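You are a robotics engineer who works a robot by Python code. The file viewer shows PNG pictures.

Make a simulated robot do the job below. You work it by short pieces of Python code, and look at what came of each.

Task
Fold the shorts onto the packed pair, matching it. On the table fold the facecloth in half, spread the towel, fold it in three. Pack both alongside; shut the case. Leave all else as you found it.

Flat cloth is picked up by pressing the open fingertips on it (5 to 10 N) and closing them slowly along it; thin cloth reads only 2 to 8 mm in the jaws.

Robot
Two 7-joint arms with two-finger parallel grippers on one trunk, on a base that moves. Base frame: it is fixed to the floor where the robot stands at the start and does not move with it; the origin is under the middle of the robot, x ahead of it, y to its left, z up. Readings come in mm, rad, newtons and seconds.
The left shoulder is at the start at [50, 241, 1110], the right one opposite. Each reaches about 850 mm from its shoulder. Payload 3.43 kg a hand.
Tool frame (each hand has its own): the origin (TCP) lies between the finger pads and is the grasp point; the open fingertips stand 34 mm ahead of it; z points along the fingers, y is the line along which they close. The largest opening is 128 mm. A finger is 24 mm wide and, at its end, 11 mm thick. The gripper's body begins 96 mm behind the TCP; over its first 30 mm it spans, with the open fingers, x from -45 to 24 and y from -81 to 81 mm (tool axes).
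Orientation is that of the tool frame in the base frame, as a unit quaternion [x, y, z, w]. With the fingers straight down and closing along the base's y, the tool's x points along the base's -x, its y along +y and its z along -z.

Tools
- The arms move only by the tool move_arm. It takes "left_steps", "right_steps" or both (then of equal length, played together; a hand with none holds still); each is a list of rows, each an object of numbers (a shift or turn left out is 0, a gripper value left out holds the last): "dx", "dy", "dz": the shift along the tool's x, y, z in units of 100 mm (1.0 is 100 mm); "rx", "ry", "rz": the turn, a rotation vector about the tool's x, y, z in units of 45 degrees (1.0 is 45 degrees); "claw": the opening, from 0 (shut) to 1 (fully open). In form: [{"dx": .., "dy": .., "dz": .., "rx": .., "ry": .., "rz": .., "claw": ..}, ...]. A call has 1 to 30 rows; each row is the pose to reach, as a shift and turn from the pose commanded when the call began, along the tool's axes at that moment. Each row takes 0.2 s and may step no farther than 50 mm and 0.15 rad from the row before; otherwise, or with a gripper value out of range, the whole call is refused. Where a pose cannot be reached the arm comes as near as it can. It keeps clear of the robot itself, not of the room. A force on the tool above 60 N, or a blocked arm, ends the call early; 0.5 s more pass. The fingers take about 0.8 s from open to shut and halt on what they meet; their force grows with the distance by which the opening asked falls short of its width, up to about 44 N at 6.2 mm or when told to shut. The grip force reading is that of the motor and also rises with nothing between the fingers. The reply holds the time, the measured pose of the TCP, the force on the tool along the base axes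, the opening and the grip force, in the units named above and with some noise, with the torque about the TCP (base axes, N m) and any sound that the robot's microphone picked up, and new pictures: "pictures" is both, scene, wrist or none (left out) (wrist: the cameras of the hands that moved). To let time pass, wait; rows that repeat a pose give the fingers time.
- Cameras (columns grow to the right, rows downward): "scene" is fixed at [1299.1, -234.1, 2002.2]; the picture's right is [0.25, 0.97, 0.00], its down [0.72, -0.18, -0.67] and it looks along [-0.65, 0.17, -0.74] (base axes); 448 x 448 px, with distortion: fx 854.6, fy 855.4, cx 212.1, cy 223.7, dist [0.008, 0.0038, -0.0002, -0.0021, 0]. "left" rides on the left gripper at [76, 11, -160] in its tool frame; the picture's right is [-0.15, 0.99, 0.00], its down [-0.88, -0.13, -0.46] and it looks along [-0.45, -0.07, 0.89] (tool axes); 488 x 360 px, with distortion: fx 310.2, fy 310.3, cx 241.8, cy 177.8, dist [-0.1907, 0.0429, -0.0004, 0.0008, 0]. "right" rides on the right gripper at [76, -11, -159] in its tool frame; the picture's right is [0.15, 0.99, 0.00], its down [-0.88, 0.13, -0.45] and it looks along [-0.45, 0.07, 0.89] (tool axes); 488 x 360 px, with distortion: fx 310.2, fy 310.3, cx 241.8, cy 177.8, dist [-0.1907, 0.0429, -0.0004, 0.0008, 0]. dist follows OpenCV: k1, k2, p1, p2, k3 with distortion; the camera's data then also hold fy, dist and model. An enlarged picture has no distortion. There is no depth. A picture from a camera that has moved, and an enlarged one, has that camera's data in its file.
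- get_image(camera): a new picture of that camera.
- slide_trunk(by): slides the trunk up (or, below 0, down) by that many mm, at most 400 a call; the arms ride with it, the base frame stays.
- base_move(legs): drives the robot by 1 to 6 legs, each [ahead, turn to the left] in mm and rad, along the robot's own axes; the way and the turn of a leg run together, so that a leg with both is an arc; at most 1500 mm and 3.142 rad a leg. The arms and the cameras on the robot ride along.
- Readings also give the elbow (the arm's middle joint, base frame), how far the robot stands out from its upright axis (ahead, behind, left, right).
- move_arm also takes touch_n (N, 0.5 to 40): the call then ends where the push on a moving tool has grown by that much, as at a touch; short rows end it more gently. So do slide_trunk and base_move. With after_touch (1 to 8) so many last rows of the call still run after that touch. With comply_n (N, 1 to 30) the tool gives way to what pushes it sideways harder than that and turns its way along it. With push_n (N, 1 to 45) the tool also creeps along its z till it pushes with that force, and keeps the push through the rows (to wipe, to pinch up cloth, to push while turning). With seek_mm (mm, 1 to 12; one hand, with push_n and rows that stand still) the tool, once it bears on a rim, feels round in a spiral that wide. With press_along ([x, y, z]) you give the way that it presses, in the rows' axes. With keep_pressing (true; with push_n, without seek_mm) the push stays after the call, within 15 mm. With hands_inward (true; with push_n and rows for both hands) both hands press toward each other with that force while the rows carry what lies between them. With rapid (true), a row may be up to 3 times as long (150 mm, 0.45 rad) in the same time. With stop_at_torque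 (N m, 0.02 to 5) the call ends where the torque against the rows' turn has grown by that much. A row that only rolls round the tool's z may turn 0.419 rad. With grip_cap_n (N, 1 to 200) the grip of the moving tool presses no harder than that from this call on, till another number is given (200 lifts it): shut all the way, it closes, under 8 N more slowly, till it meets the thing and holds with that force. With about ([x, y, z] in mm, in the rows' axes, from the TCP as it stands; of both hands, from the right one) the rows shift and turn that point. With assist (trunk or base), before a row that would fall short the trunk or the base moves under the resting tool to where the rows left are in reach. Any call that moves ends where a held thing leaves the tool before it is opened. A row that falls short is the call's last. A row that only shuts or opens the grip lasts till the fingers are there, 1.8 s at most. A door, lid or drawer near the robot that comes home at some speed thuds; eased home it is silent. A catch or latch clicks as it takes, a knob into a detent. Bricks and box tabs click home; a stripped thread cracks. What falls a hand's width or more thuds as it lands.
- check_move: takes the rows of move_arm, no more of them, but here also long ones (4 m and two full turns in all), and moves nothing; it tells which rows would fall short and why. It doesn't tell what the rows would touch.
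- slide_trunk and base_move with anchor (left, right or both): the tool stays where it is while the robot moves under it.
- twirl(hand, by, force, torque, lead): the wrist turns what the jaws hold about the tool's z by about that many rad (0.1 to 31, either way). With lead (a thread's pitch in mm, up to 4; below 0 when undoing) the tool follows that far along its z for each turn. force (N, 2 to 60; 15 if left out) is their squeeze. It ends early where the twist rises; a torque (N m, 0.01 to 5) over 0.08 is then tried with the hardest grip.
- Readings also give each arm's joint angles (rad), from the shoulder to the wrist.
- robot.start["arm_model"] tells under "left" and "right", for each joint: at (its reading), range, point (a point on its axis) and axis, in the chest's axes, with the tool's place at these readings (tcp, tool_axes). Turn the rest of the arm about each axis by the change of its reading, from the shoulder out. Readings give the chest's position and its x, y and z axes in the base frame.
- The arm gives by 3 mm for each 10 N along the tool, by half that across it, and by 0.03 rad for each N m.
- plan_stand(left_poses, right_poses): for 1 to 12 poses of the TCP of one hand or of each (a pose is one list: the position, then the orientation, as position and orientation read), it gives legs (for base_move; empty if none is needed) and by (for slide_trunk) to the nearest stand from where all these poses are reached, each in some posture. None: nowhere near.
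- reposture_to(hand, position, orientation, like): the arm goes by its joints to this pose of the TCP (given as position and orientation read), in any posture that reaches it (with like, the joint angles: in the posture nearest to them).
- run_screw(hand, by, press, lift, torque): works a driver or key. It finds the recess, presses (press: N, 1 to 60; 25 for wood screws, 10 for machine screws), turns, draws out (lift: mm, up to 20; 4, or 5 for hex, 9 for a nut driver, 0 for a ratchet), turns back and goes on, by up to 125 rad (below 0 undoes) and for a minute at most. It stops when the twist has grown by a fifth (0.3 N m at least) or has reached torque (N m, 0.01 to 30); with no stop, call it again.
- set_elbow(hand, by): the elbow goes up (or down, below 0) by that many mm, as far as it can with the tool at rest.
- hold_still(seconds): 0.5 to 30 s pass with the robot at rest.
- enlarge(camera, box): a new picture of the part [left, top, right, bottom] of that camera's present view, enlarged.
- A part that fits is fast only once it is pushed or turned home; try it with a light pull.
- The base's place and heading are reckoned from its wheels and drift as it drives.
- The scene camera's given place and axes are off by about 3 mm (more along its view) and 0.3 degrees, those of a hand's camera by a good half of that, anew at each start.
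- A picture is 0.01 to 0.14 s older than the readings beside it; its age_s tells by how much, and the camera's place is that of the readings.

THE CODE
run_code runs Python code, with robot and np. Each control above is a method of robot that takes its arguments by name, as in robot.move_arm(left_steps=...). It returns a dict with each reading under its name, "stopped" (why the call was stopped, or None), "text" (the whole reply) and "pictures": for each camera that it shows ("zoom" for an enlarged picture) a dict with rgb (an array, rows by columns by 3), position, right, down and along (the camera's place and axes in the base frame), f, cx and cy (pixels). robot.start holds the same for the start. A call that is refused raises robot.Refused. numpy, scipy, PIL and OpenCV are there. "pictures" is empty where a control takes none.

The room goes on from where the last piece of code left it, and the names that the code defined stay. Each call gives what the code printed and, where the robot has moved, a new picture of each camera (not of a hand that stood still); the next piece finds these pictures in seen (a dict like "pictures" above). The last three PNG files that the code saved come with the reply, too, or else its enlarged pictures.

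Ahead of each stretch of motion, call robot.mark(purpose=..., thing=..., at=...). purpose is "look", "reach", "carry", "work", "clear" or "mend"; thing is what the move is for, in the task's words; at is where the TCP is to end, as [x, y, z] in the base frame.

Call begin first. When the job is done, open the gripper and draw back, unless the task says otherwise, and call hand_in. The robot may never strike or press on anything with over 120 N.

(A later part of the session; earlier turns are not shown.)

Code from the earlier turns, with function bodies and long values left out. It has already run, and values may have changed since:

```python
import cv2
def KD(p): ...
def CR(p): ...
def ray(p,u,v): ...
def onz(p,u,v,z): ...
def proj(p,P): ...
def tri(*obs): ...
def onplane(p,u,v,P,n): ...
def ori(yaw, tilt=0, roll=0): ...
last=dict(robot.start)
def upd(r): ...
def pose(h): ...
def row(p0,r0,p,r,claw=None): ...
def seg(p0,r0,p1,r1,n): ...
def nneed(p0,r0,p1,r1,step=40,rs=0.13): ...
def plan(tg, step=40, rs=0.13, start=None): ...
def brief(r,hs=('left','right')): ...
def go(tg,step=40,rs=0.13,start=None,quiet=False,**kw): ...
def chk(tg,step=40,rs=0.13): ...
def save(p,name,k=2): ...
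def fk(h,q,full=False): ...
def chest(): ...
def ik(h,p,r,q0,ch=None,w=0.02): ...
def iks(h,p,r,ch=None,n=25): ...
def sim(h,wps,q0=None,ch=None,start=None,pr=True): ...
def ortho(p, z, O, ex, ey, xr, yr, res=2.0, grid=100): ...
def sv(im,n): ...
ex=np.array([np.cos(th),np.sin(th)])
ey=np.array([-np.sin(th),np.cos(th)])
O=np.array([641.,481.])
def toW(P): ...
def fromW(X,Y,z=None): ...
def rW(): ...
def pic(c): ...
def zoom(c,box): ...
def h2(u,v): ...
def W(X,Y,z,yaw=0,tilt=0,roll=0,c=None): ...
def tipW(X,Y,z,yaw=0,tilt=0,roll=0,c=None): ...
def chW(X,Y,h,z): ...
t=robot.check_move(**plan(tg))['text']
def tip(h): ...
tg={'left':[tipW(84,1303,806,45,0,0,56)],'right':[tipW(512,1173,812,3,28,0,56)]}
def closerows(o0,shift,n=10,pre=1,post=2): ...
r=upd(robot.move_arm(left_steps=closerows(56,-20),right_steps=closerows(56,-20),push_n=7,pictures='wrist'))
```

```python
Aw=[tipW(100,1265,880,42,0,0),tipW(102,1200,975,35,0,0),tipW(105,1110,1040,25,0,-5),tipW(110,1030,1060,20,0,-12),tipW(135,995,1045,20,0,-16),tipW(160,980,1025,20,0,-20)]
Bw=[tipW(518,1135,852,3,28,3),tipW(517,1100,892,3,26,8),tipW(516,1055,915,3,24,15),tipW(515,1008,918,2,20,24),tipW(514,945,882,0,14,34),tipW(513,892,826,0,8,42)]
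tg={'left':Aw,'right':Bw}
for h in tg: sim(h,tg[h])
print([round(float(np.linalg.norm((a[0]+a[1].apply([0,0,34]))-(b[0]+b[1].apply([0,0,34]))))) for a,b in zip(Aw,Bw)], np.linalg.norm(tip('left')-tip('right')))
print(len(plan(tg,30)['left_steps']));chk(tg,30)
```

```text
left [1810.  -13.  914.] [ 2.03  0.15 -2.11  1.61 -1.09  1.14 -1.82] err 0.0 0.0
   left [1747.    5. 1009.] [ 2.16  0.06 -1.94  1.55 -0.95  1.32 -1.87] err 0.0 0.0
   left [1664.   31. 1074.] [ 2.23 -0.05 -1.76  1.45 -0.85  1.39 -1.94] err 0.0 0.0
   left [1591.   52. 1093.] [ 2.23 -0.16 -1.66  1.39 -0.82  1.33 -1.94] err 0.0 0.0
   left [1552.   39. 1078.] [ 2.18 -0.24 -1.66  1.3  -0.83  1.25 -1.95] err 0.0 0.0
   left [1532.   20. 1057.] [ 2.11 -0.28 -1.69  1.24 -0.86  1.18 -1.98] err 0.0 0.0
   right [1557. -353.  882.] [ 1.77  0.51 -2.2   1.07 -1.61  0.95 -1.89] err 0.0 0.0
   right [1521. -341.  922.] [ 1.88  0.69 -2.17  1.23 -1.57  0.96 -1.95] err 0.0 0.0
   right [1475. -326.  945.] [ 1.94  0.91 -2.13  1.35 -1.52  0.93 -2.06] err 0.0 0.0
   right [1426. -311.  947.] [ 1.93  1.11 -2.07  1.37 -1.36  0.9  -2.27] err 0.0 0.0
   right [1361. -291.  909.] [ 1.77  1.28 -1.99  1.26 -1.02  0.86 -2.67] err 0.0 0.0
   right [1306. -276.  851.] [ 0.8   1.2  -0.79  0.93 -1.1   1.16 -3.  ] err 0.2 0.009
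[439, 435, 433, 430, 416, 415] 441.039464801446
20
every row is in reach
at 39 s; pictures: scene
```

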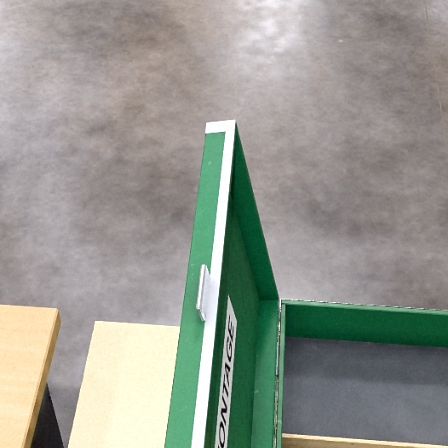

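```python
robot.mark(purpose='work',thing='shorts: fold the left half onto the right',at=list(fromW(104,748,850)))
r=go({'left':Aw[:4],'right':Bw[:4]},step=28,pictures='wrist');print(tip('left'),tip('right'))
save(r['pictures']['left'],'a');save(r['pictures']['right'],'b')
```

```text
t 42.8 stopped: None
  left [1590.7, 50.8, 1090.5] F [0.3, -0.5, -0.9] open 4.1 grip 7.9 q [2.227, -0.155, -1.658, 1.386, -0.812, 1.328, -1.946] elb [1912.0, 178.0, 1324.0]
  right [1423.8, -311.4, 941.3] F [1.3, 2.3, -2.9] open 4.9 grip 44.0 q [1.866, 1.121, -1.979, 1.368, -1.403, 0.937, -2.257] elb [1231.0, 58.0, 1176.0]
  left joints allow a turn about the tool's z of [1.222, -2.618]
  right joints allow a turn about the tool's z of [5.236, -0.698]
  trunk travel left (down, up) [-312.0, 89.0]
  robot x, y, heading [1661.9, 405.0, -1.265]
  stands out [640.0, 280.0, 300.0, 580.0]
  chest position [1658.4, 401.9, 1139.8]
[ 110.54 1030.13 1057.26] [ 515.78 1005.78  911.81]
at 43 s; pictures: scene, right, left, a.png, b.png
```

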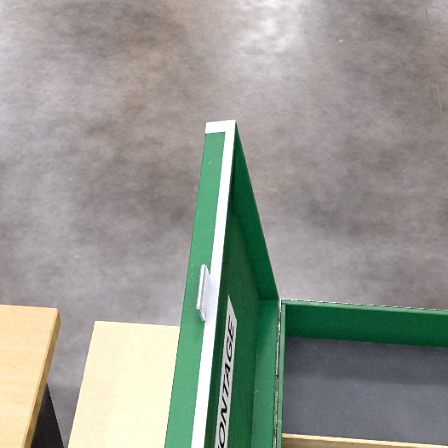

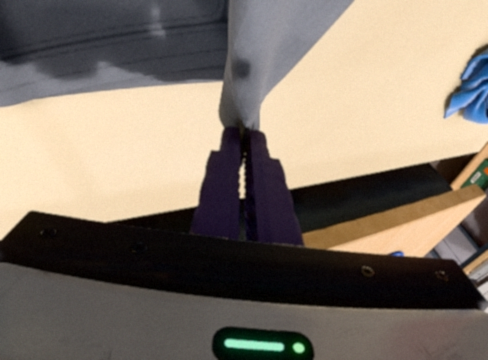

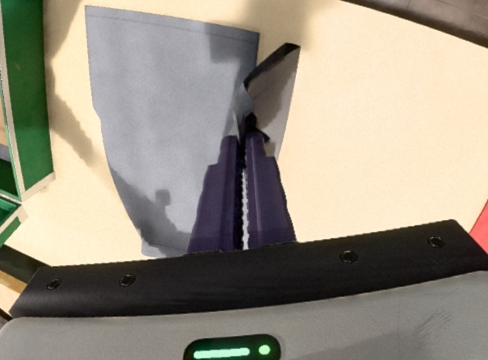

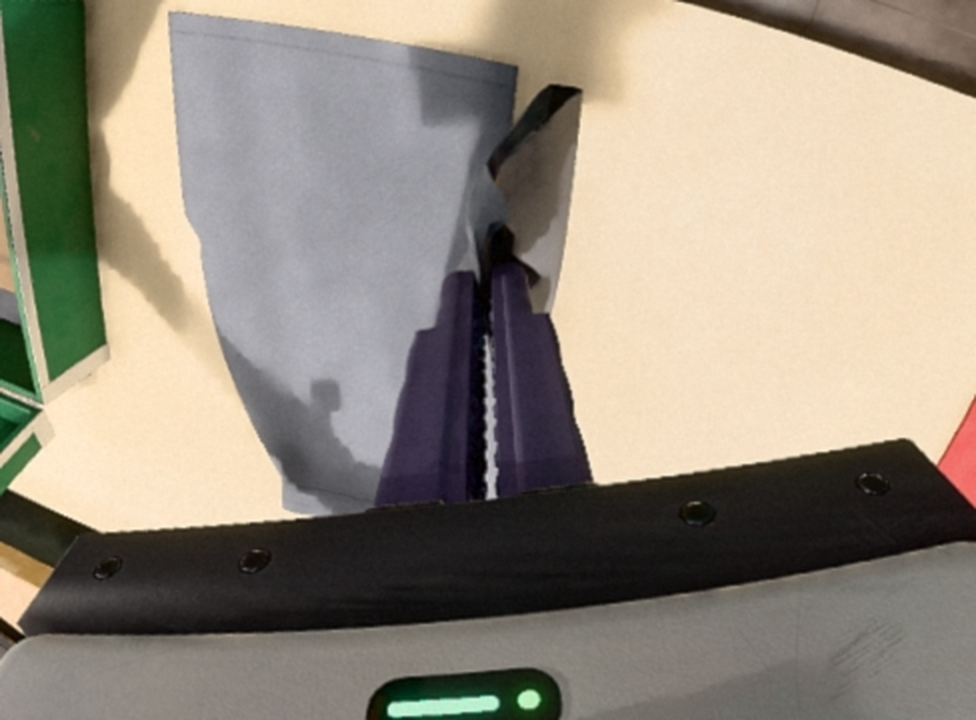

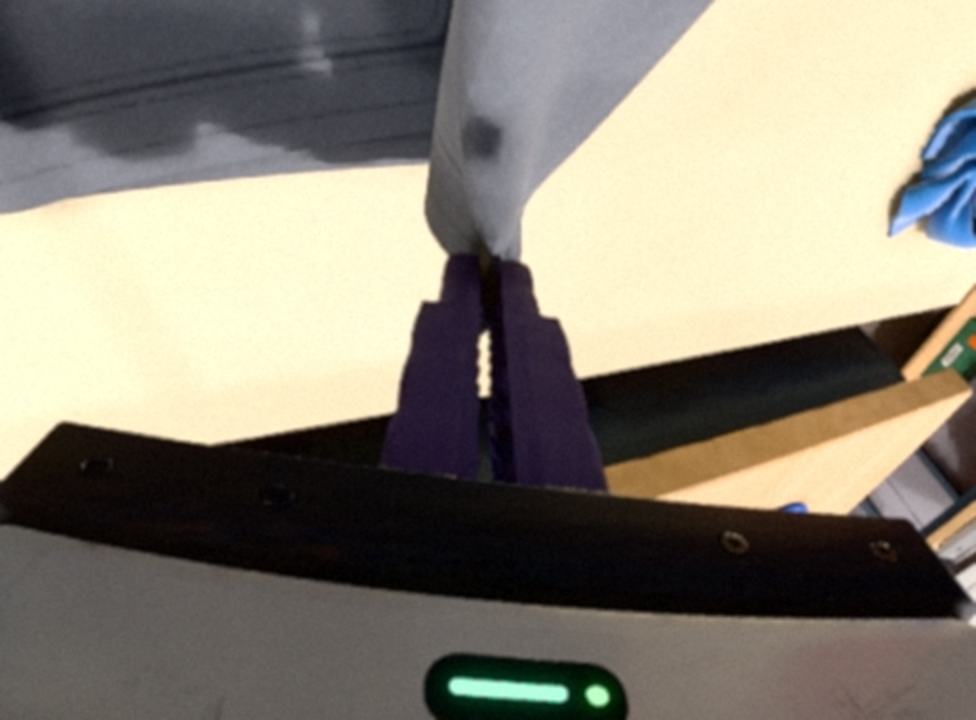

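```python
L5,R5=r['pictures']['left'],r['pictures']['right']
sv(np.hstack([ortho(L5,801,O,ex,ey,(0,600),(620,1150),1,50),ortho(R5,801,O,ex,ey,(0,600),(620,1150),1,50)]),'a')
tg={'left':[tipW(135,995,1045,20,0,-16,0),tipW(160,980,1025,20,0,-20,0)],'right':[tipW(514,945,882,2,17,30),tipW(513,890,826,4,14,36)]}
for h in tg: sim(h,tg[h])
chk(tg,25)
```

```text
left [1552.   39. 1078.] [ 2.19 -0.24 -1.66  1.31 -0.83  1.25 -1.95] err 0.0 0.0
   left [1532.   20. 1057.] [ 2.11 -0.28 -1.69  1.25 -0.85  1.18 -1.98] err 0.0 0.0
   right [1363. -291.  910.] [ 1.77  1.29 -1.94  1.33 -1.18  0.87 -2.57] err 0.0 0.0
   right [1307. -274.  853.] [ 1.25  1.33 -1.51  1.11 -0.92  0.93 -3.  ] err 0.1 0.004
every row is in reach
at 44 s; pictures: scene, a.png
```

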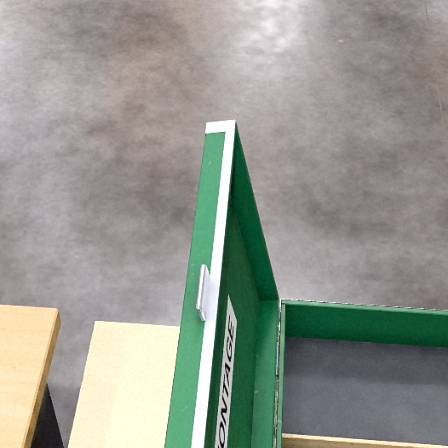

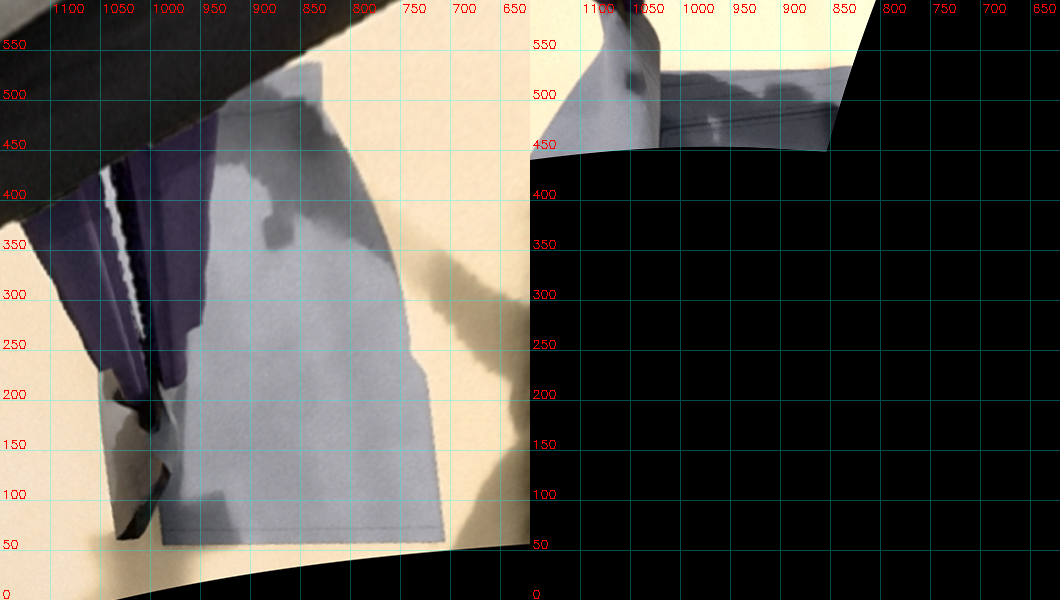

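```python
tg={'left':[tipW(135,1000,1045,20,0,-16,0),tipW(155,985,1025,20,0,-20,0)],'right':[tipW(514,950,884,4,17,28),tipW(513,893,826,8,15,33)]}
r=go(tg,step=25,pictures='wrist');print(tip('left'),tip('right'))
save(r['pictures']['left'],'a');save(r['pictures']['right'],'b')
```

```text
t 45.9 stopped: None
  left [1538.2, 23.5, 1056.9] F [0.9, 1.0, -1.3] open 4.1 grip 6.7 q [2.107, -0.253, -1.677, 1.286, -0.873, 1.18, -1.969] elb [1889.0, 156.0, 1290.0]
  right [1309.4, -275.6, 851.9] F [1.6, 3.5, -4.5] open 4.8 grip 44.2 q [1.105, 1.299, -1.272, 1.086, -1.052, 1.007, -3.012] elb [1193.0, 102.0, 1100.0]
  left joints allow a turn about the tool's z of [1.047, -0.175]
  right joints allow a turn about the tool's z of [6.109, 0.0]
  trunk travel left (down, up) [-312.0, 89.0]
  robot x, y, heading [1661.9, 405.0, -1.265]
  stands out [570.0, 280.0, 300.0, 680.0]
  chest position [1658.2, 402.0, 1140.6]
[ 154.84  984.97 1024.89] [513.16 892.16 824.48]
at 46 s; pictures: scene, right, left, a.png, b.png
```

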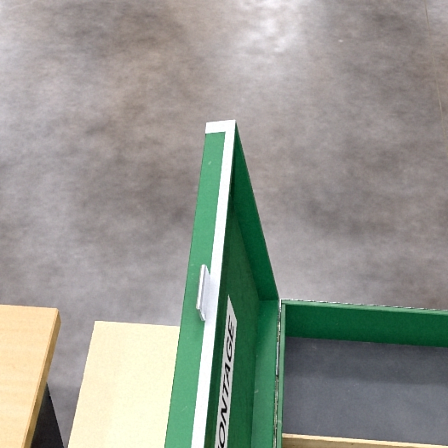

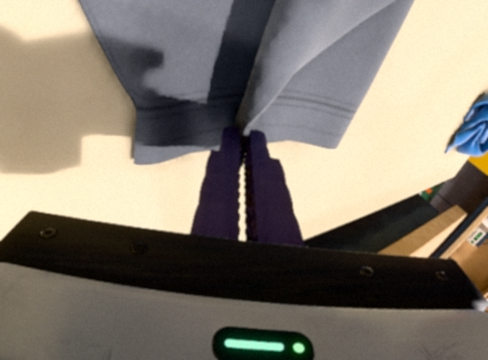

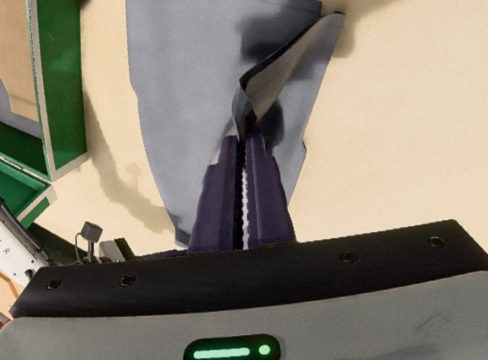

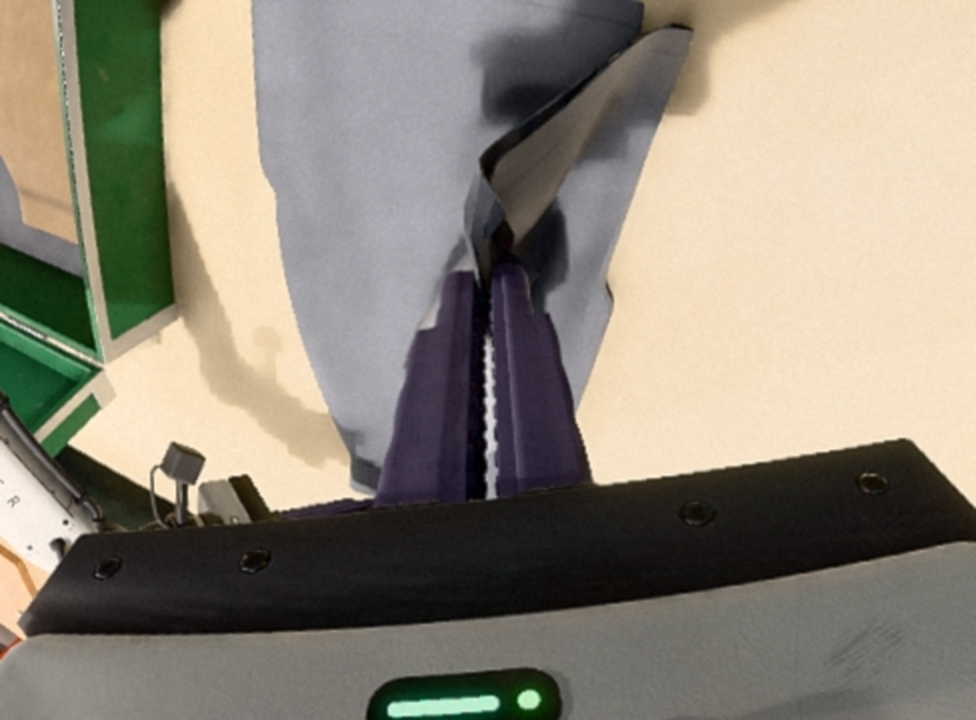

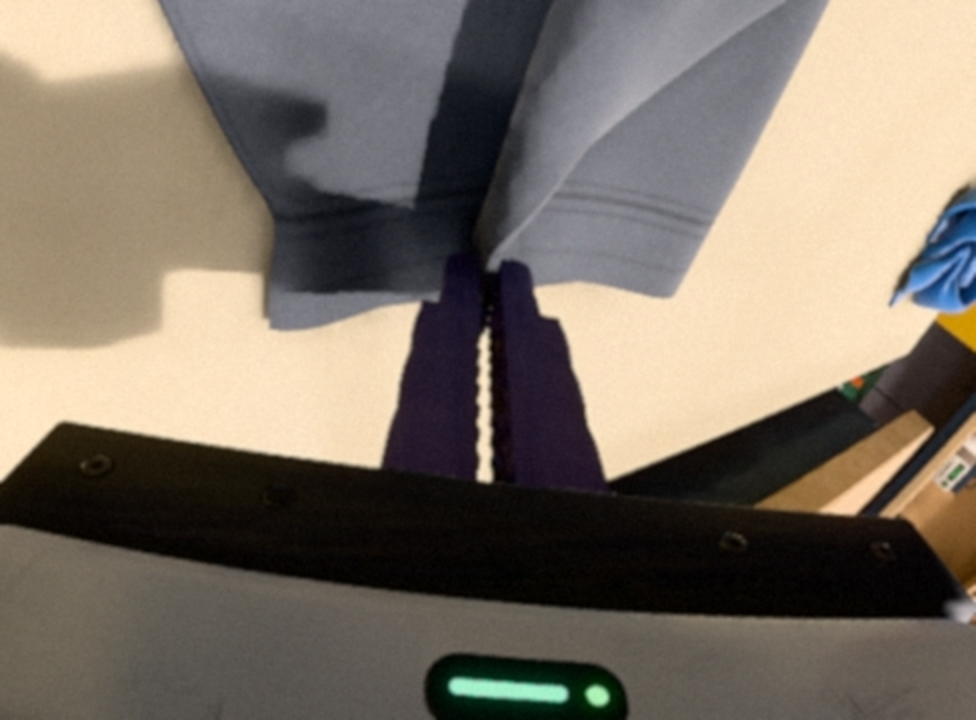

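```python
L6,R6=r['pictures']['left'],r['pictures']['right']
sv(np.hstack([ortho(L6,804,O,ex,ey,(0,600),(620,1150),1,50),ortho(R6,804,O,ex,ey,(0,600),(620,1150),1,50)]),'a')
print(toW(onz(R6,136,163,803)),toW(onz(R6,336,148,806)),toW(onz(R6,356,112,806)),toW(onz(R6,410,0,806)))
```

```text
[531.6  827.31 803.  ] [ 542.52 1030.64  806.  ] [ 499.93 1033.53  806.  ] [ 390.53 1033.97  806.  ]
at 46 s; pictures: a.png
```

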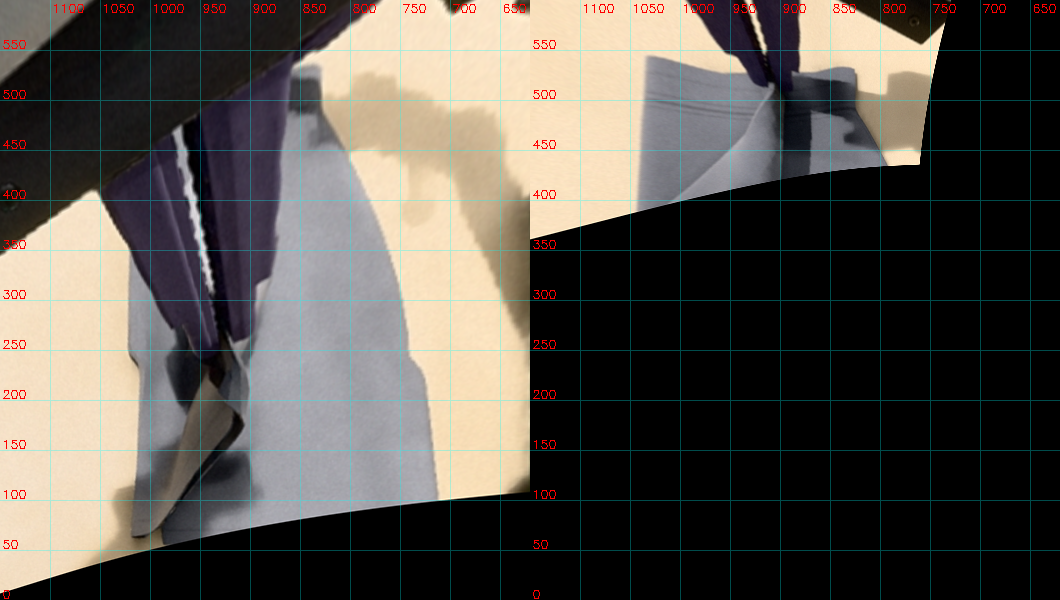

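```python
robot.mark(purpose='clear',thing='shorts: waist corner',at=list(fromW(450,800,960)))
tg={'right':[tipW(513,886,826,8,15,31,14),tipW(513,876,827,8,15,28,28),tipW(513,860,828,8,15,25,40),tipW(512,838,832,8,15,22,44),tipW(505,810,860,8,15,18,44),tipW(470,810,930,8,15,10,44)]}
sim('right',tg['right']);chk(tg,30)
r=go(tg,step=30,pictures='both');print(tip('right'))
L7,R7=pic('left'),r['pictures']['right']
save(R7,'b')
sv(np.hstack([ortho(L7,804,O,ex,ey,(0,600),(620,1150),1,50),ortho(R7,804,O,ex,ey,(0,600),(620,1150),1,50)]),'a')
```

```text
right [1305. -274.  854.] [ 1.13  1.31 -1.28  1.11 -1.11  1.02 -2.98] err 0.0 0.0
   right [1297. -271.  856.] [ 1.15  1.32 -1.29  1.13 -1.18  1.04 -2.94] err 0.0 0.0
   right [1283. -266.  858.] [ 1.17  1.33 -1.3   1.14 -1.23  1.06 -2.92] err 0.0 0.0
   right [1264. -258.  862.] [ 1.19  1.36 -1.31  1.16 -1.28  1.09 -2.91] err 0.0 0.0
   right [1242. -243.  891.] [ 1.24  1.43 -1.29  1.22 -1.37  1.18 -2.87] err 0.0 0.0
   right [1257. -211.  962.] [ 1.37  1.49 -1.21  1.48 -1.57  1.42 -2.65] err 0.0 0.0
every row is in reach
t 48.7 stopped: None
  right [1257.5, -211.3, 962.9] F [1.8, -0.3, -2.8] open 44.4 grip 0.0 q [1.363, 1.492, -1.197, 1.482, -1.576, 1.422, -2.642] elb [1164.0, 146.0, 1139.0]
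  right joints allow a turn about the tool's z of [5.585, -0.349]
  trunk travel left (down, up) [-312.0, 89.0]
  robot x, y, heading [1661.9, 405.0, -1.265]
  stands out [500.0, 280.0, 300.0, 640.0]
  chest position [1658.1, 401.9, 1140.5]
[470.38 810.31 930.58]
at 49 s; pictures: scene, right, b.png, a.png
```

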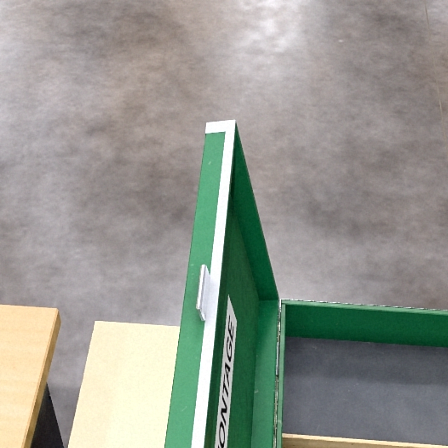

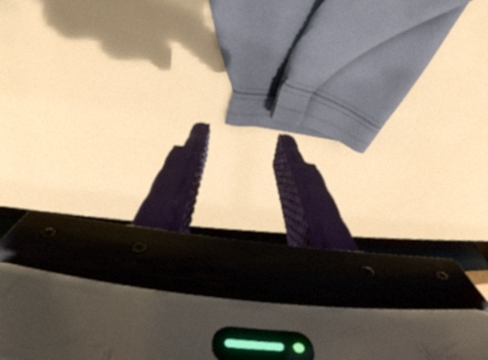

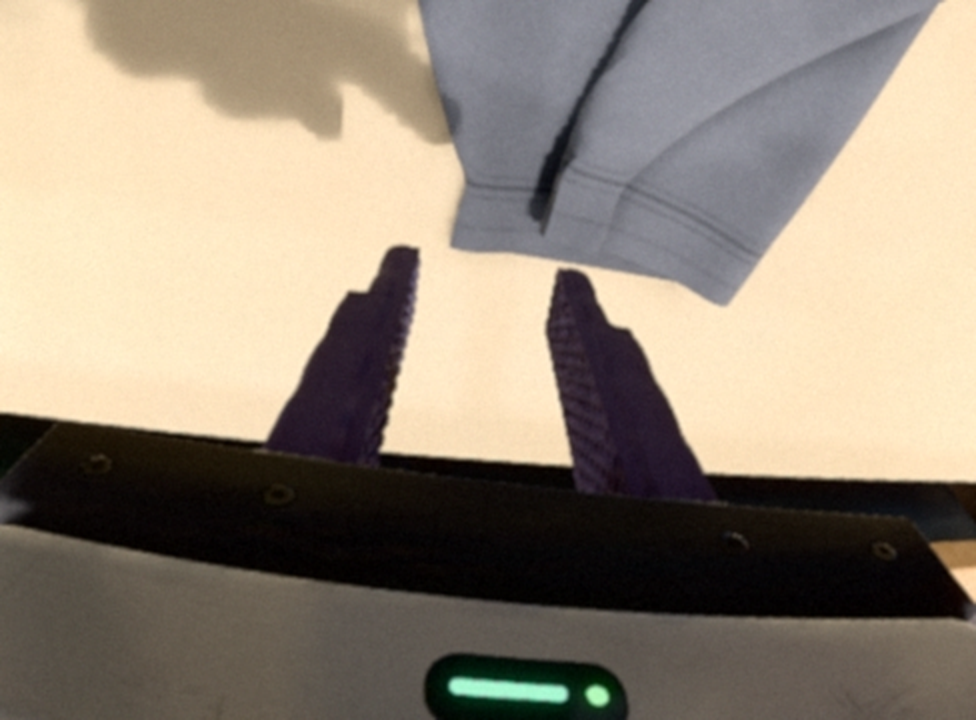

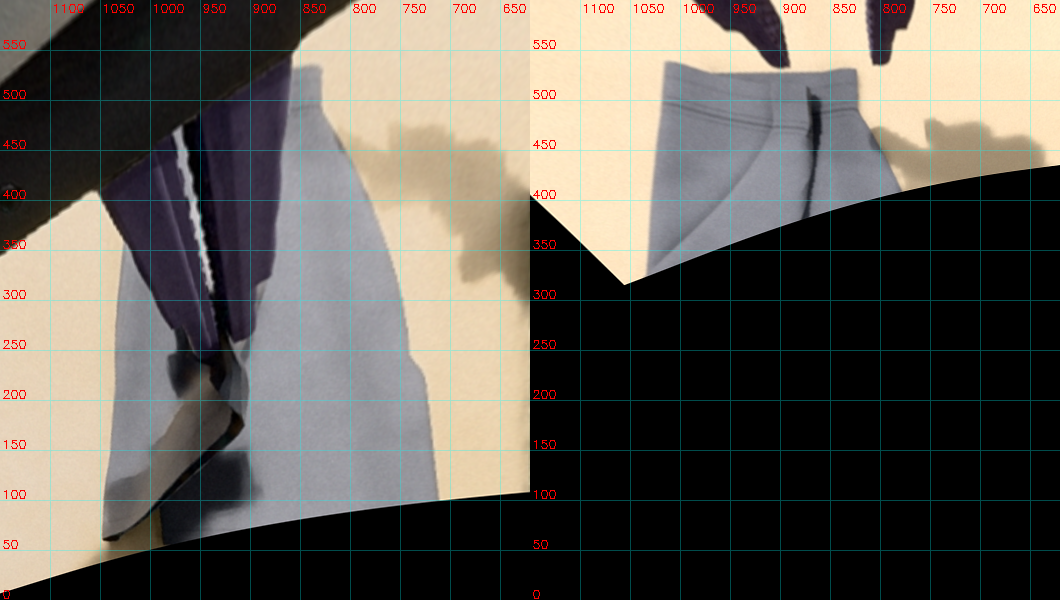

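```python
def drive_sim(legs,st=None,n=6):
    X,Y,h=rW() if st is None else st;out=[]
    for d,a in legs:
        for i in range(n):
            da=np.degrees(a)/n;hm=np.radians(h+da/2);X+=d/n*np.cos(hm);Y+=d/n*np.sin(hm);h+=da;out.append((X,Y,h))
    return out
rad=lambda d: float(np.radians(d))
legs=[[-170,rad(-20)],[0,rad(-78)],[228,rad(50)]]
q=np.array(last['left_joint angles']);p,rr=pose('left')
for s_ in drive_sim(legs,n=4):
    q,e,a=ik('left',p,rr,q,chW(*s_,1140));print(np.round(s_),q,round(e,1),round(a,3))
def RB(f,l,z,yaw=0,tilt=0,roll=0,c=None):
    x,y,h=last['robot x, y, heading'];return (np.array([x+f*np.cos(h)-l*np.sin(h),y+f*np.sin(h)+l*np.cos(h),z]),ori(np.degrees(h)+yaw,tilt,roll),c)
tg={'right':[RB(430,-340,1080,0,8,0,56)]}
sim('right',tg['right']);chk(tg)
```

```text
[-286.  969.   31.] [ 2.06 -0.19 -1.73  1.2  -0.88  1.22 -2.03] 0.0 0.0
[-323.  949.   26.] [ 2.03 -0.12 -1.76  1.11 -0.89  1.26 -2.09] 0.0 0.0
[-362.  932.   21.] [ 1.99 -0.06 -1.79  1.01 -0.9   1.31 -2.16] 0.0 0.0
[-402.  919.   16.] [ 1.96 -0.02 -1.82  0.87 -0.91  1.36 -2.23] 0.0 0.0
[-402.  919.   -4.] [ 2.1   0.54 -1.95  1.41 -0.99  1.25 -1.97] 0.0 0.001
[-402.  919.  -23.] [ 2.29  1.09 -2.03  1.79 -1.16  1.35 -1.76] 0.0 0.0
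[-402.  919.  -43.] [ 2.39  1.69 -1.83  2.03 -1.36  1.76 -1.64] 0.0 0.0
[-402.  919.  -62.] [ 2.07  2.19 -1.24  2.13 -1.35  2.01 -1.73] 0.0 0.0
[-370.  872.  -50.] [ 2.05  2.04 -1.33  2.17 -1.28  1.91 -1.72] 0.0 0.0
[-329.  832.  -37.] [ 2.03  1.87 -1.39  2.21 -1.22  1.81 -1.72] 0.0 0.0
[-280.  803.  -25.] [ 2.01  1.69 -1.43  2.24 -1.17  1.71 -1.72] 0.0 0.0
[-226.  785.  -12.] [ 1.98  1.49 -1.44  2.28 -1.12  1.61 -1.71] 0.0 0.0
   right [1467. -107. 1080.] [ 1.66  1.11 -1.1   1.86 -1.47  1.98 -2.38] err 0.0 0.0
every row is in reach
at 49 s; pictures: scene
```

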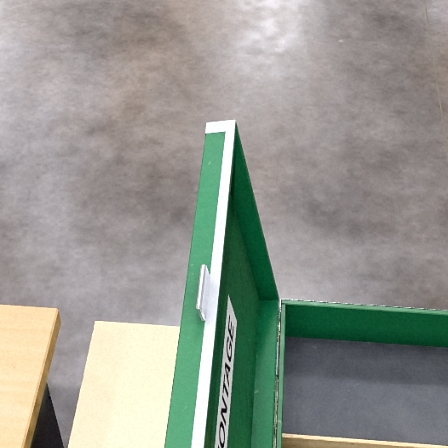

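```python
tg={'right':[RB(370,-470,1040,-10,8,0,56)]}
sim('right',tg['right'])
go(tg)
robot.mark(purpose='work',thing='shorts: fold the left leg onto the right',at=list(fromW(104,748,850)))
legs=[[-170,rad(-20)],[0,rad(-70)],[218,rad(40)]]
print(drive_sim(legs)[-1])
r=upd(robot.base_move(legs=legs,anchor='left'));brief(r);print(rW(),tip('left'))
L8=pic('left');R8=pic('right')
sv(np.hstack([ortho(L8,804,O,ex,ey,(0,600),(620,1150),1,50),ortho(R8,822,O,ex,ey,(0,600),(100,650),1,50)]),'a')
```

```text
right [1325.  -89. 1040.] [ 1.51  1.55 -1.06  1.92 -1.49  1.87 -2.59] err 0.0 0.0
t 50.0 stopped: None
  right [1324.3, -89.5, 1040.7] F [0.5, 2.0, -2.0] open 56.4 grip 0.1 q [1.487, 1.548, -1.037, 1.918, -1.492, 1.873, -2.59] elb [1157.0, 163.0, 1149.0]
  right joints allow a turn about the tool's z of [5.585, -0.349]
  trunk travel left (down, up) [-312.0, 89.0]
  robot x, y, heading [1661.9, 405.0, -1.265]
  stands out [400.0, 280.0, 300.0, 610.0]
  chest position [1658.1, 401.9, 1140.5]
(np.float64(-225.25881739475744), np.float64(798.9956293830304), np.float64(-14.079161084049115))
t 70.0 stopped: None
  left [1533.1, 21.7, 1056.4] F [0.6, -0.4, -0.1] open 4.1 grip 7.2 q [2.19, 1.543, -1.625, 2.314, -1.112, 1.614, -1.681] elb [1883.0, 82.0, 1155.0]
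  right [868.4, 384.8, 1040.4] F [0.4, 0.2, -2.1] open 56.4 grip 0.1 q [1.454, 1.543, -1.0, 1.916, -1.492, 1.88, -2.59] elb [954.0, 674.0, 1147.0]
  trunk travel left (down, up) [-311.0, 90.0]
  robot x, y, heading [1459.7, 438.3, -2.137]
  stands out [400.0, 280.0, 610.0, 610.0]
  chest position [1459.1, 441.1, 1139.7]
[-217.9   790.32  -14.04] [ 158.27  980.45 1024.49]
at 70 s; pictures: scene, right, left, a.png
```

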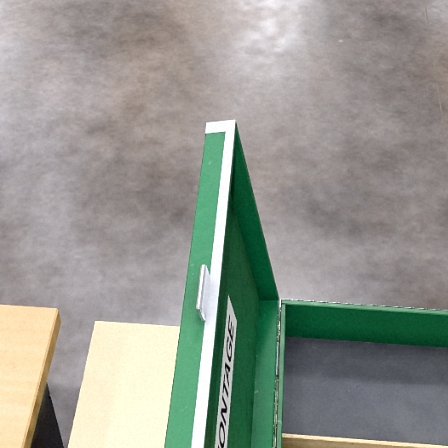

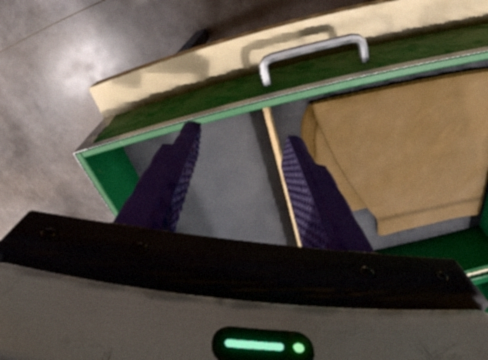

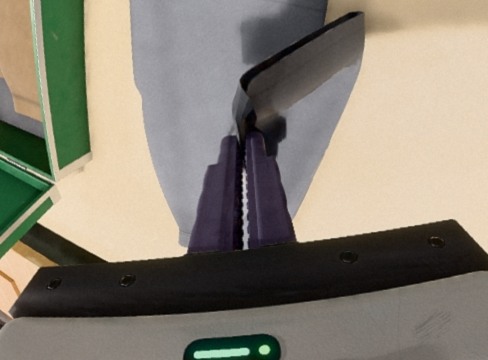

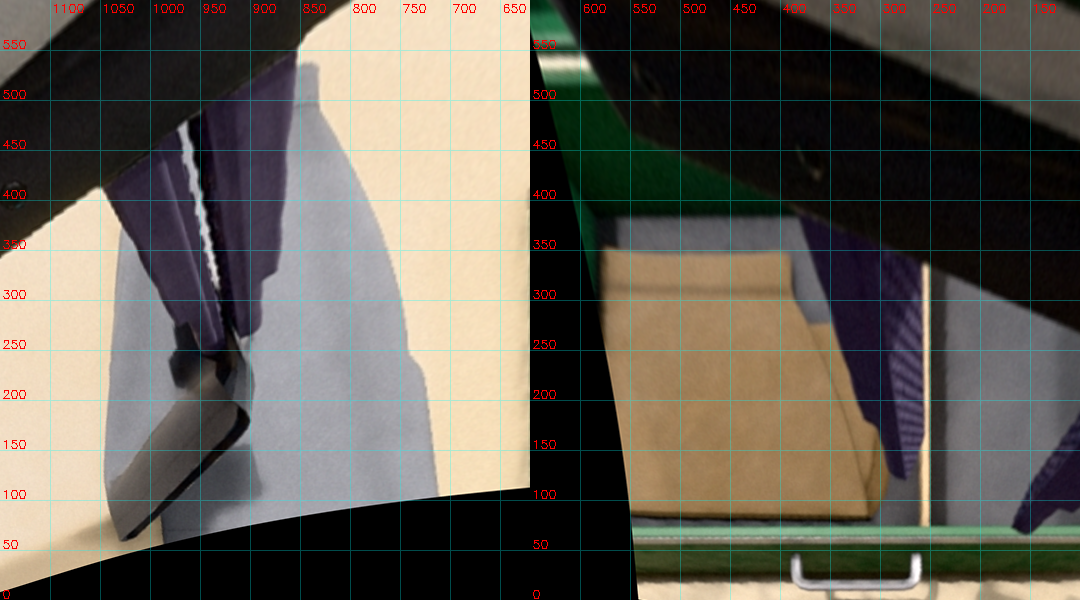

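```python
tg={'left':[tipW(125,920,1020,8,0,-8,0),tipW(112,850,982,-4,0,4,0),tipW(108,790,912,-14,0,14,0),tipW(107,753,828,-22,0,22,0)]}
sim('left',tg['left']);t=robot.check_move(**plan(tg,25))['text'];print(t)
if 'every row' in t:
    r=go(tg,step=25,pictures='wrist');print(tip('left'))
    L9=r['pictures']['left'];save(L9,'b')
    sv(ortho(L9,806,O,ex,ey,(0,600),(620,1150),1,50),'a')
```

```text
left [1479.   71. 1054.] [ 2.18  1.15 -1.64  2.32 -1.05  1.62 -1.54] err 0.0 0.0
   left [1410.  107. 1016.] [ 2.1   0.68 -1.7   2.22 -1.11  1.57 -1.46] err 0.0 0.0
   left [1350.  134.  945.] [ 1.96  0.28 -1.81  2.05 -1.26  1.54 -1.46] err 0.0 0.0
   left [1312.  150.  860.] [ 1.8  -0.02 -1.96  1.85 -1.41  1.51 -1.49] err 0.0 0.0
every row is in reach
t 73.9 stopped: None
  left [1312.7, 150.3, 859.1] F [1.2, 0.7, -1.1] open 4.1 grip 7.4 q [1.808, -0.023, -1.965, 1.852, -1.407, 1.513, -1.492] elb [1451.0, 28.0, 1204.0]
  left joints allow a turn about the tool's z of [1.396, -4.363]
  trunk travel left (down, up) [-311.0, 90.0]
  robot x, y, heading [1459.7, 438.2, -2.137]
  stands out [410.0, 280.0, 300.0, 610.0]
  chest position [1459.1, 441.2, 1138.7]
[106.71 753.57 827.61]
at 74 s; pictures: scene, left, b.png, a.png
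```

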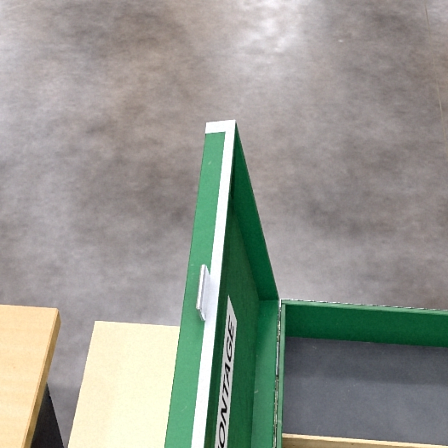

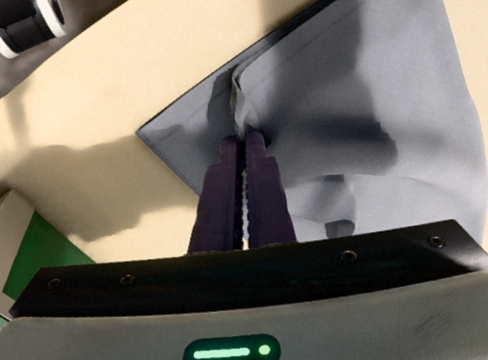

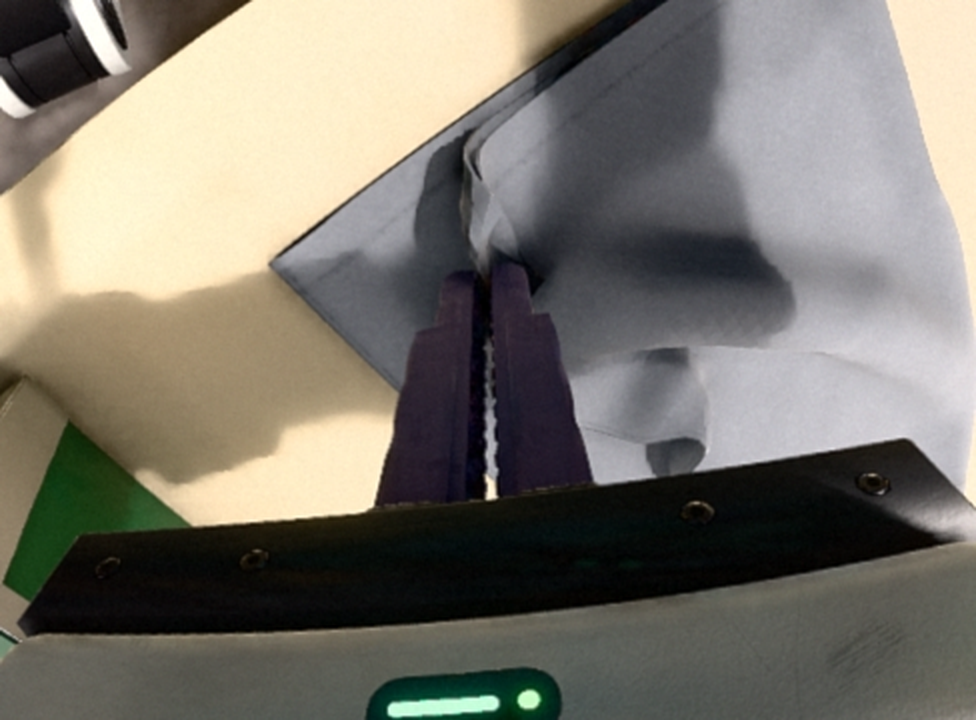

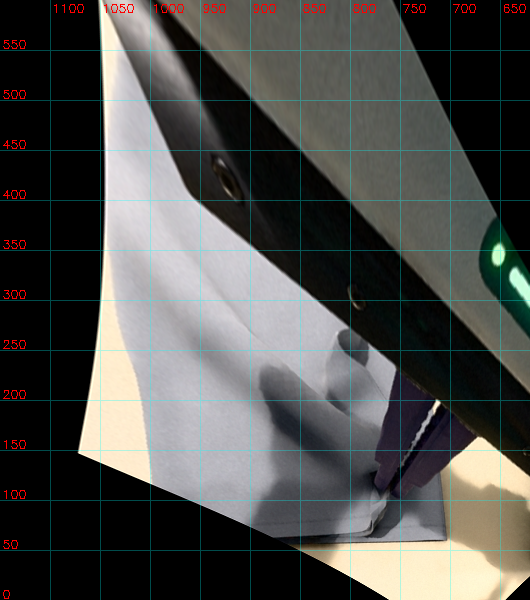

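```python
tg={'left':[tipW(104,743,826,-22,0,22,0),tipW(101,738,826,-22,0,22,14),tipW(96,730,827,-22,0,21,28),tipW(88,717,829,-22,0,19,40),tipW(75,698,834,-22,0,16,46),tipW(70,690,880,-20,0,12,50)]}
robot.mark(purpose='clear',thing='shorts: hem corner',at=list(fromW(70,690,915)))
r=go(tg,step=30)
tg={'left':[tipW(170,900,1060,-8,0,0,56)]}
robot.mark(purpose='reach',thing='shorts: both ends of the cross fold',at=list(tg['left'][0][0]))
r=go(tg,pictures='wrist');L10=r['pictures']['left'];save(L10,'b')
sv(ortho(L10,808,O,ex,ey,(0,600),(620,1150),.8,50),'a')
```

```text
t 76.1 stopped: None
  left [1268.0, 200.7, 914.1] F [0.7, 1.7, -0.4] open 50.2 grip 0.1 q [1.848, -0.044, -1.77, 1.817, -1.318, 1.508, -1.442] elb [1447.0, 36.0, 1220.0]
  left joints allow a turn about the tool's z of [1.571, -3.665]
  trunk travel left (down, up) [-311.0, 90.0]
  robot x, y, heading [1459.7, 438.2, -2.137]
  stands out [410.0, 280.0, 290.0, 610.0]
  chest position [1459.1, 441.1, 1138.7]
t 78.2 stopped: None
  left [1440.8, 35.7, 1093.9] F [-1.3, -0.2, 1.2] open 56.1 grip 0.1 q [2.124, 0.878, -1.562, 2.014, -1.047, 1.803, -1.836] elb [1728.0, -5.0, 1252.0]
  left joints allow a turn about the tool's z of [1.222, -5.236]
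  trunk travel left (down, up) [-311.0, 90.0]
  robot x, y, heading [1459.7, 438.2, -2.137]
  stands out [400.0, 280.0, 530.0, 610.0]
  chest position [1459.1, 441.1, 1139.5]
at 78 s; pictures: scene, left, b.png, a.png
```

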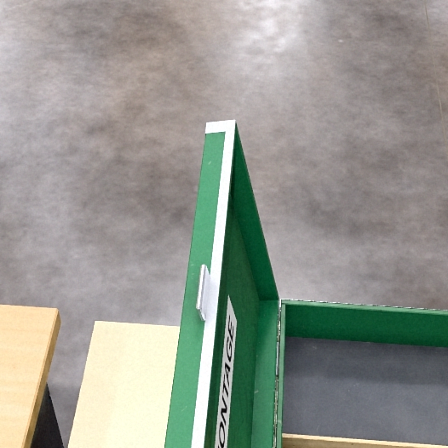

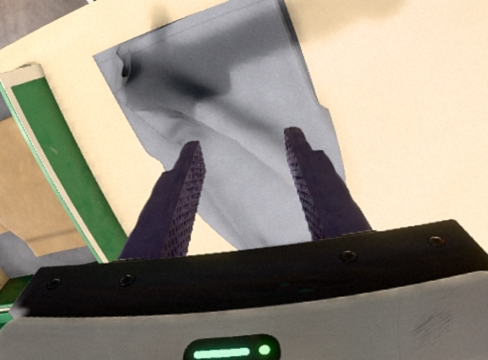

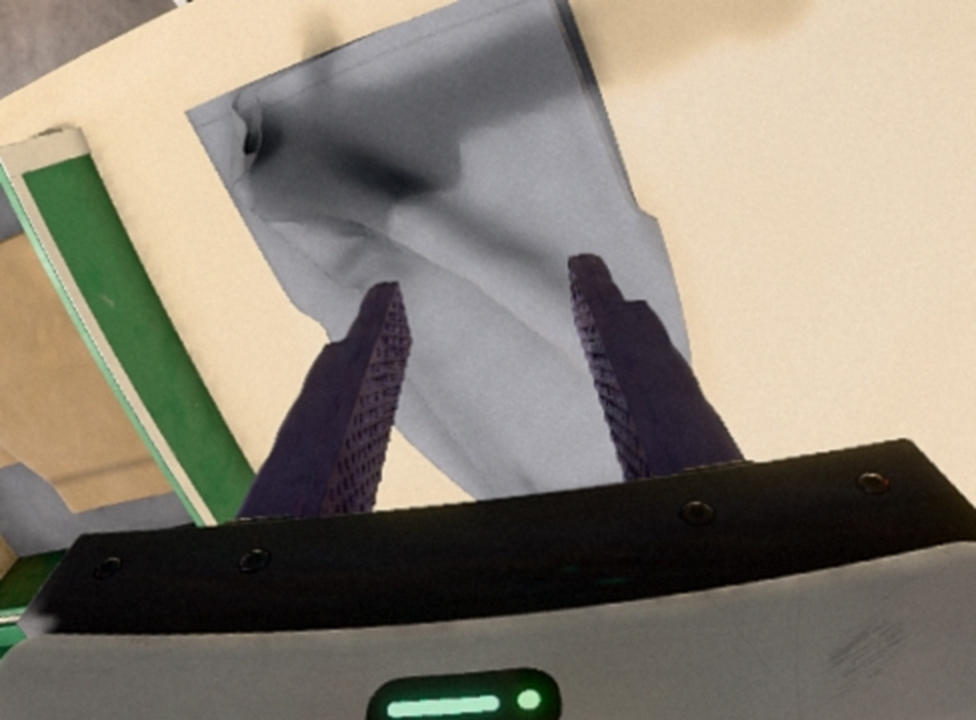

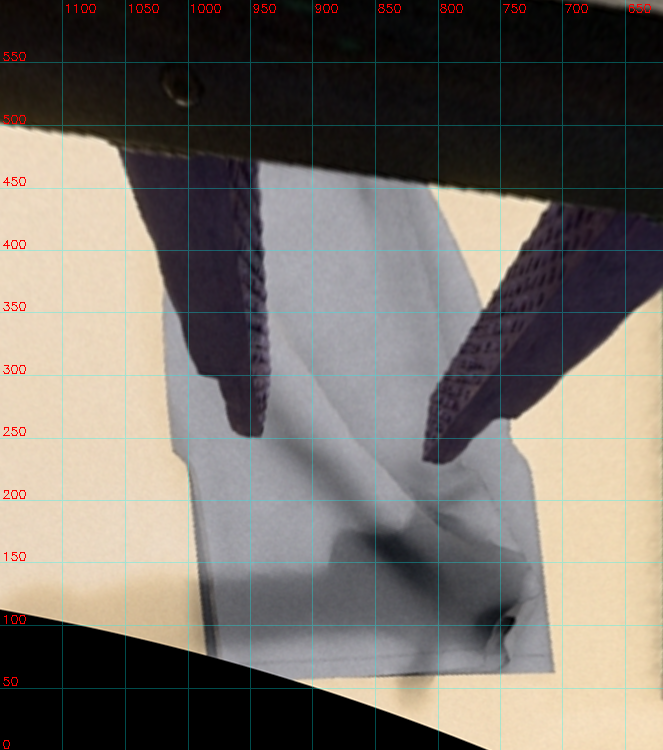

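```python
def enh(im,lo=1,hi=99.5,clip=3.0):
    lab=cv2.cvtColor(im,cv2.COLOR_RGB2LAB);lab[...,0]=cv2.createCLAHE(clip,(4,4)).apply(lab[...,0]);return cv2.cvtColor(lab,cv2.COLOR_LAB2RGB)
Z1=zoom('left',[85,30,205,130]);sv(cv2.resize(enh(Z1['rgb']),None,fx=2,fy=2,interpolation=cv2.INTER_CUBIC),'a')
Z2=zoom('left',[100,60,360,255]);sv(cv2.resize(enh(Z2['rgb']),None,fx=2,fy=2,interpolation=cv2.INTER_CUBIC),'b')
```

```text
at 78 s; pictures: a.png, b.png
```

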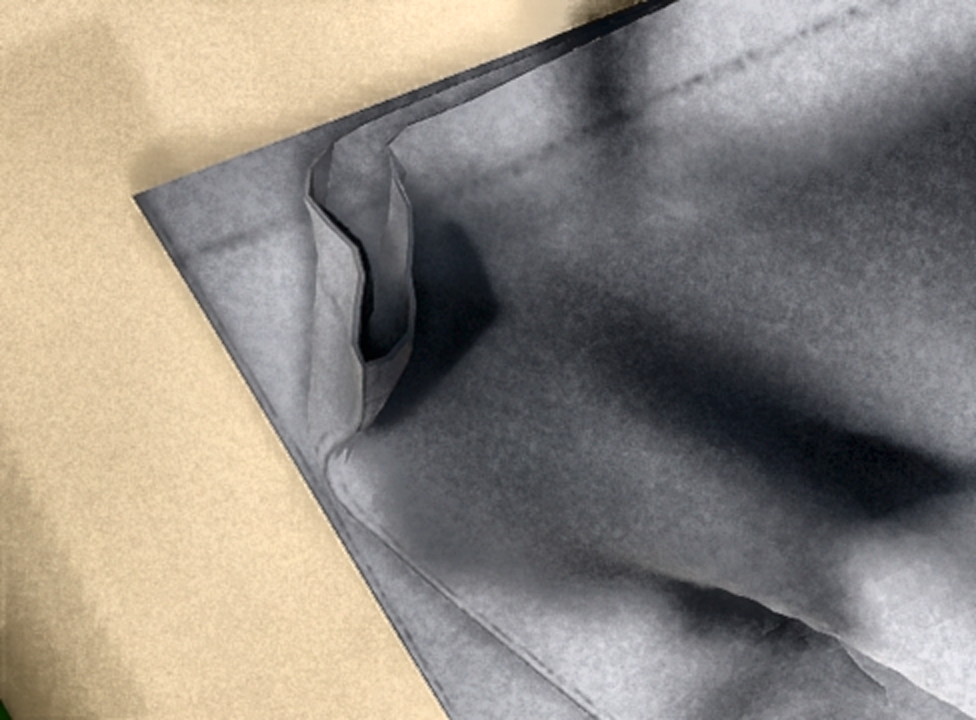

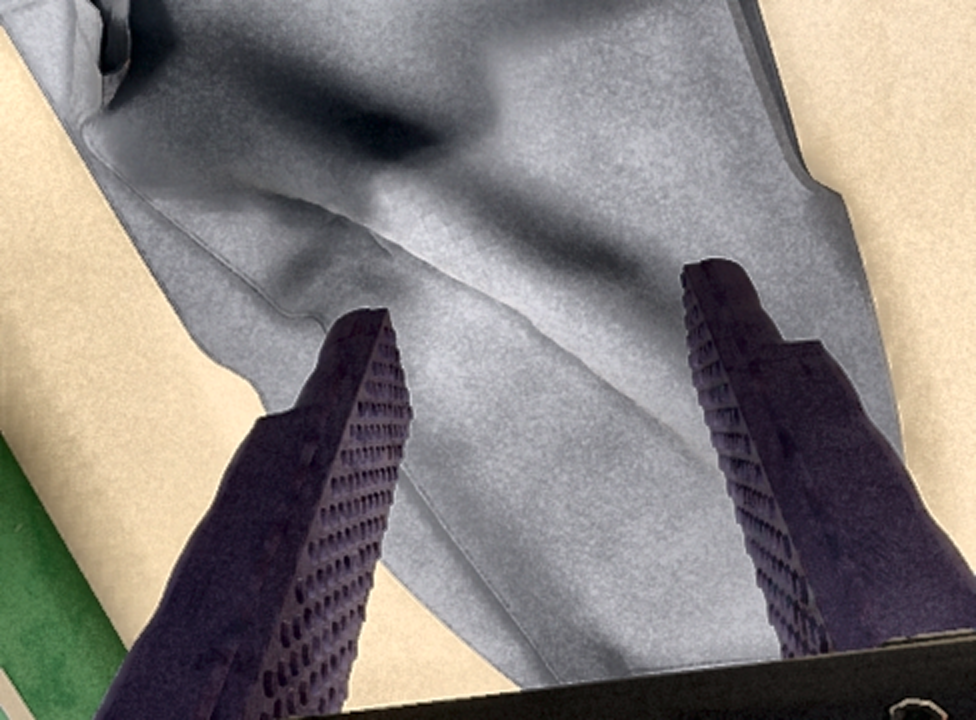

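```python
tg={'left':[tipW(210,1000,1010,-4,6,0,56),tipW(240,1010,980,0,8,0,56)],'right':[tipW(150,500,1020,-14,8,0,50),tipW(290,750,970,-6,10,0,50)]}
for h in tg: sim(h,tg[h])
t=robot.check_move(**plan(tg))['text'];print(t)
if 'every row' in t:
    r=go(tg,pictures='wrist');L11,R11=r['pictures']['left'],r['pictures']['right']
    sv(np.hstack([enh(ortho(p,808,O,ex,ey,(50,600),(650,1100),.8,50)) for p in(L11,R11)]),'a')
    save(R11,'b')
```

```text
left [1525.  -31. 1044.] [ 2.07  1.25 -1.62  2.15 -1.3   1.78 -2.04] err 0.0 0.0
   left [1525.  -61. 1014.] [ 2.    1.27 -1.68  2.12 -1.42  1.7  -2.04] err 0.0 0.0
   right [1071.  185. 1054.] [ 1.6   0.75 -1.11  1.95 -1.5   1.96 -1.95] err 0.0 0.0
   right [1264.  -26. 1003.] [ 1.64 -0.09 -1.33  1.18 -1.76  1.74 -2.04] err 0.0 0.0
every row is in reach
t 82.0 stopped: None
  left [1525.0, -61.1, 1014.0] F [0.5, -0.5, -0.5] open 56.1 grip 0.0 q [1.993, 1.267, -1.662, 2.126, -1.431, 1.707, -2.028] elb [1824.0, 26.0, 1184.0]
  right [1264.3, -25.1, 1002.8] F [1.7, -0.8, -1.6] open 50.3 grip 0.1 q [1.759, -0.077, -1.51, 1.185, -1.573, 1.611, -2.021] elb [1103.0, 251.0, 1198.0]
  left joints allow a turn about the tool's z of [0.873, -5.061]
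  right joints allow a turn about the tool's z of [4.887, -0.873]
  trunk travel left (down, up) [-311.0, 90.0]
  robot x, y, heading [1459.6, 438.3, -2.137]
  stands out [530.0, 280.0, 590.0, 300.0]
  chest position [1459.2, 441.1, 1139.5]
at 82 s; pictures: scene, right, left, a.png, b.png
```

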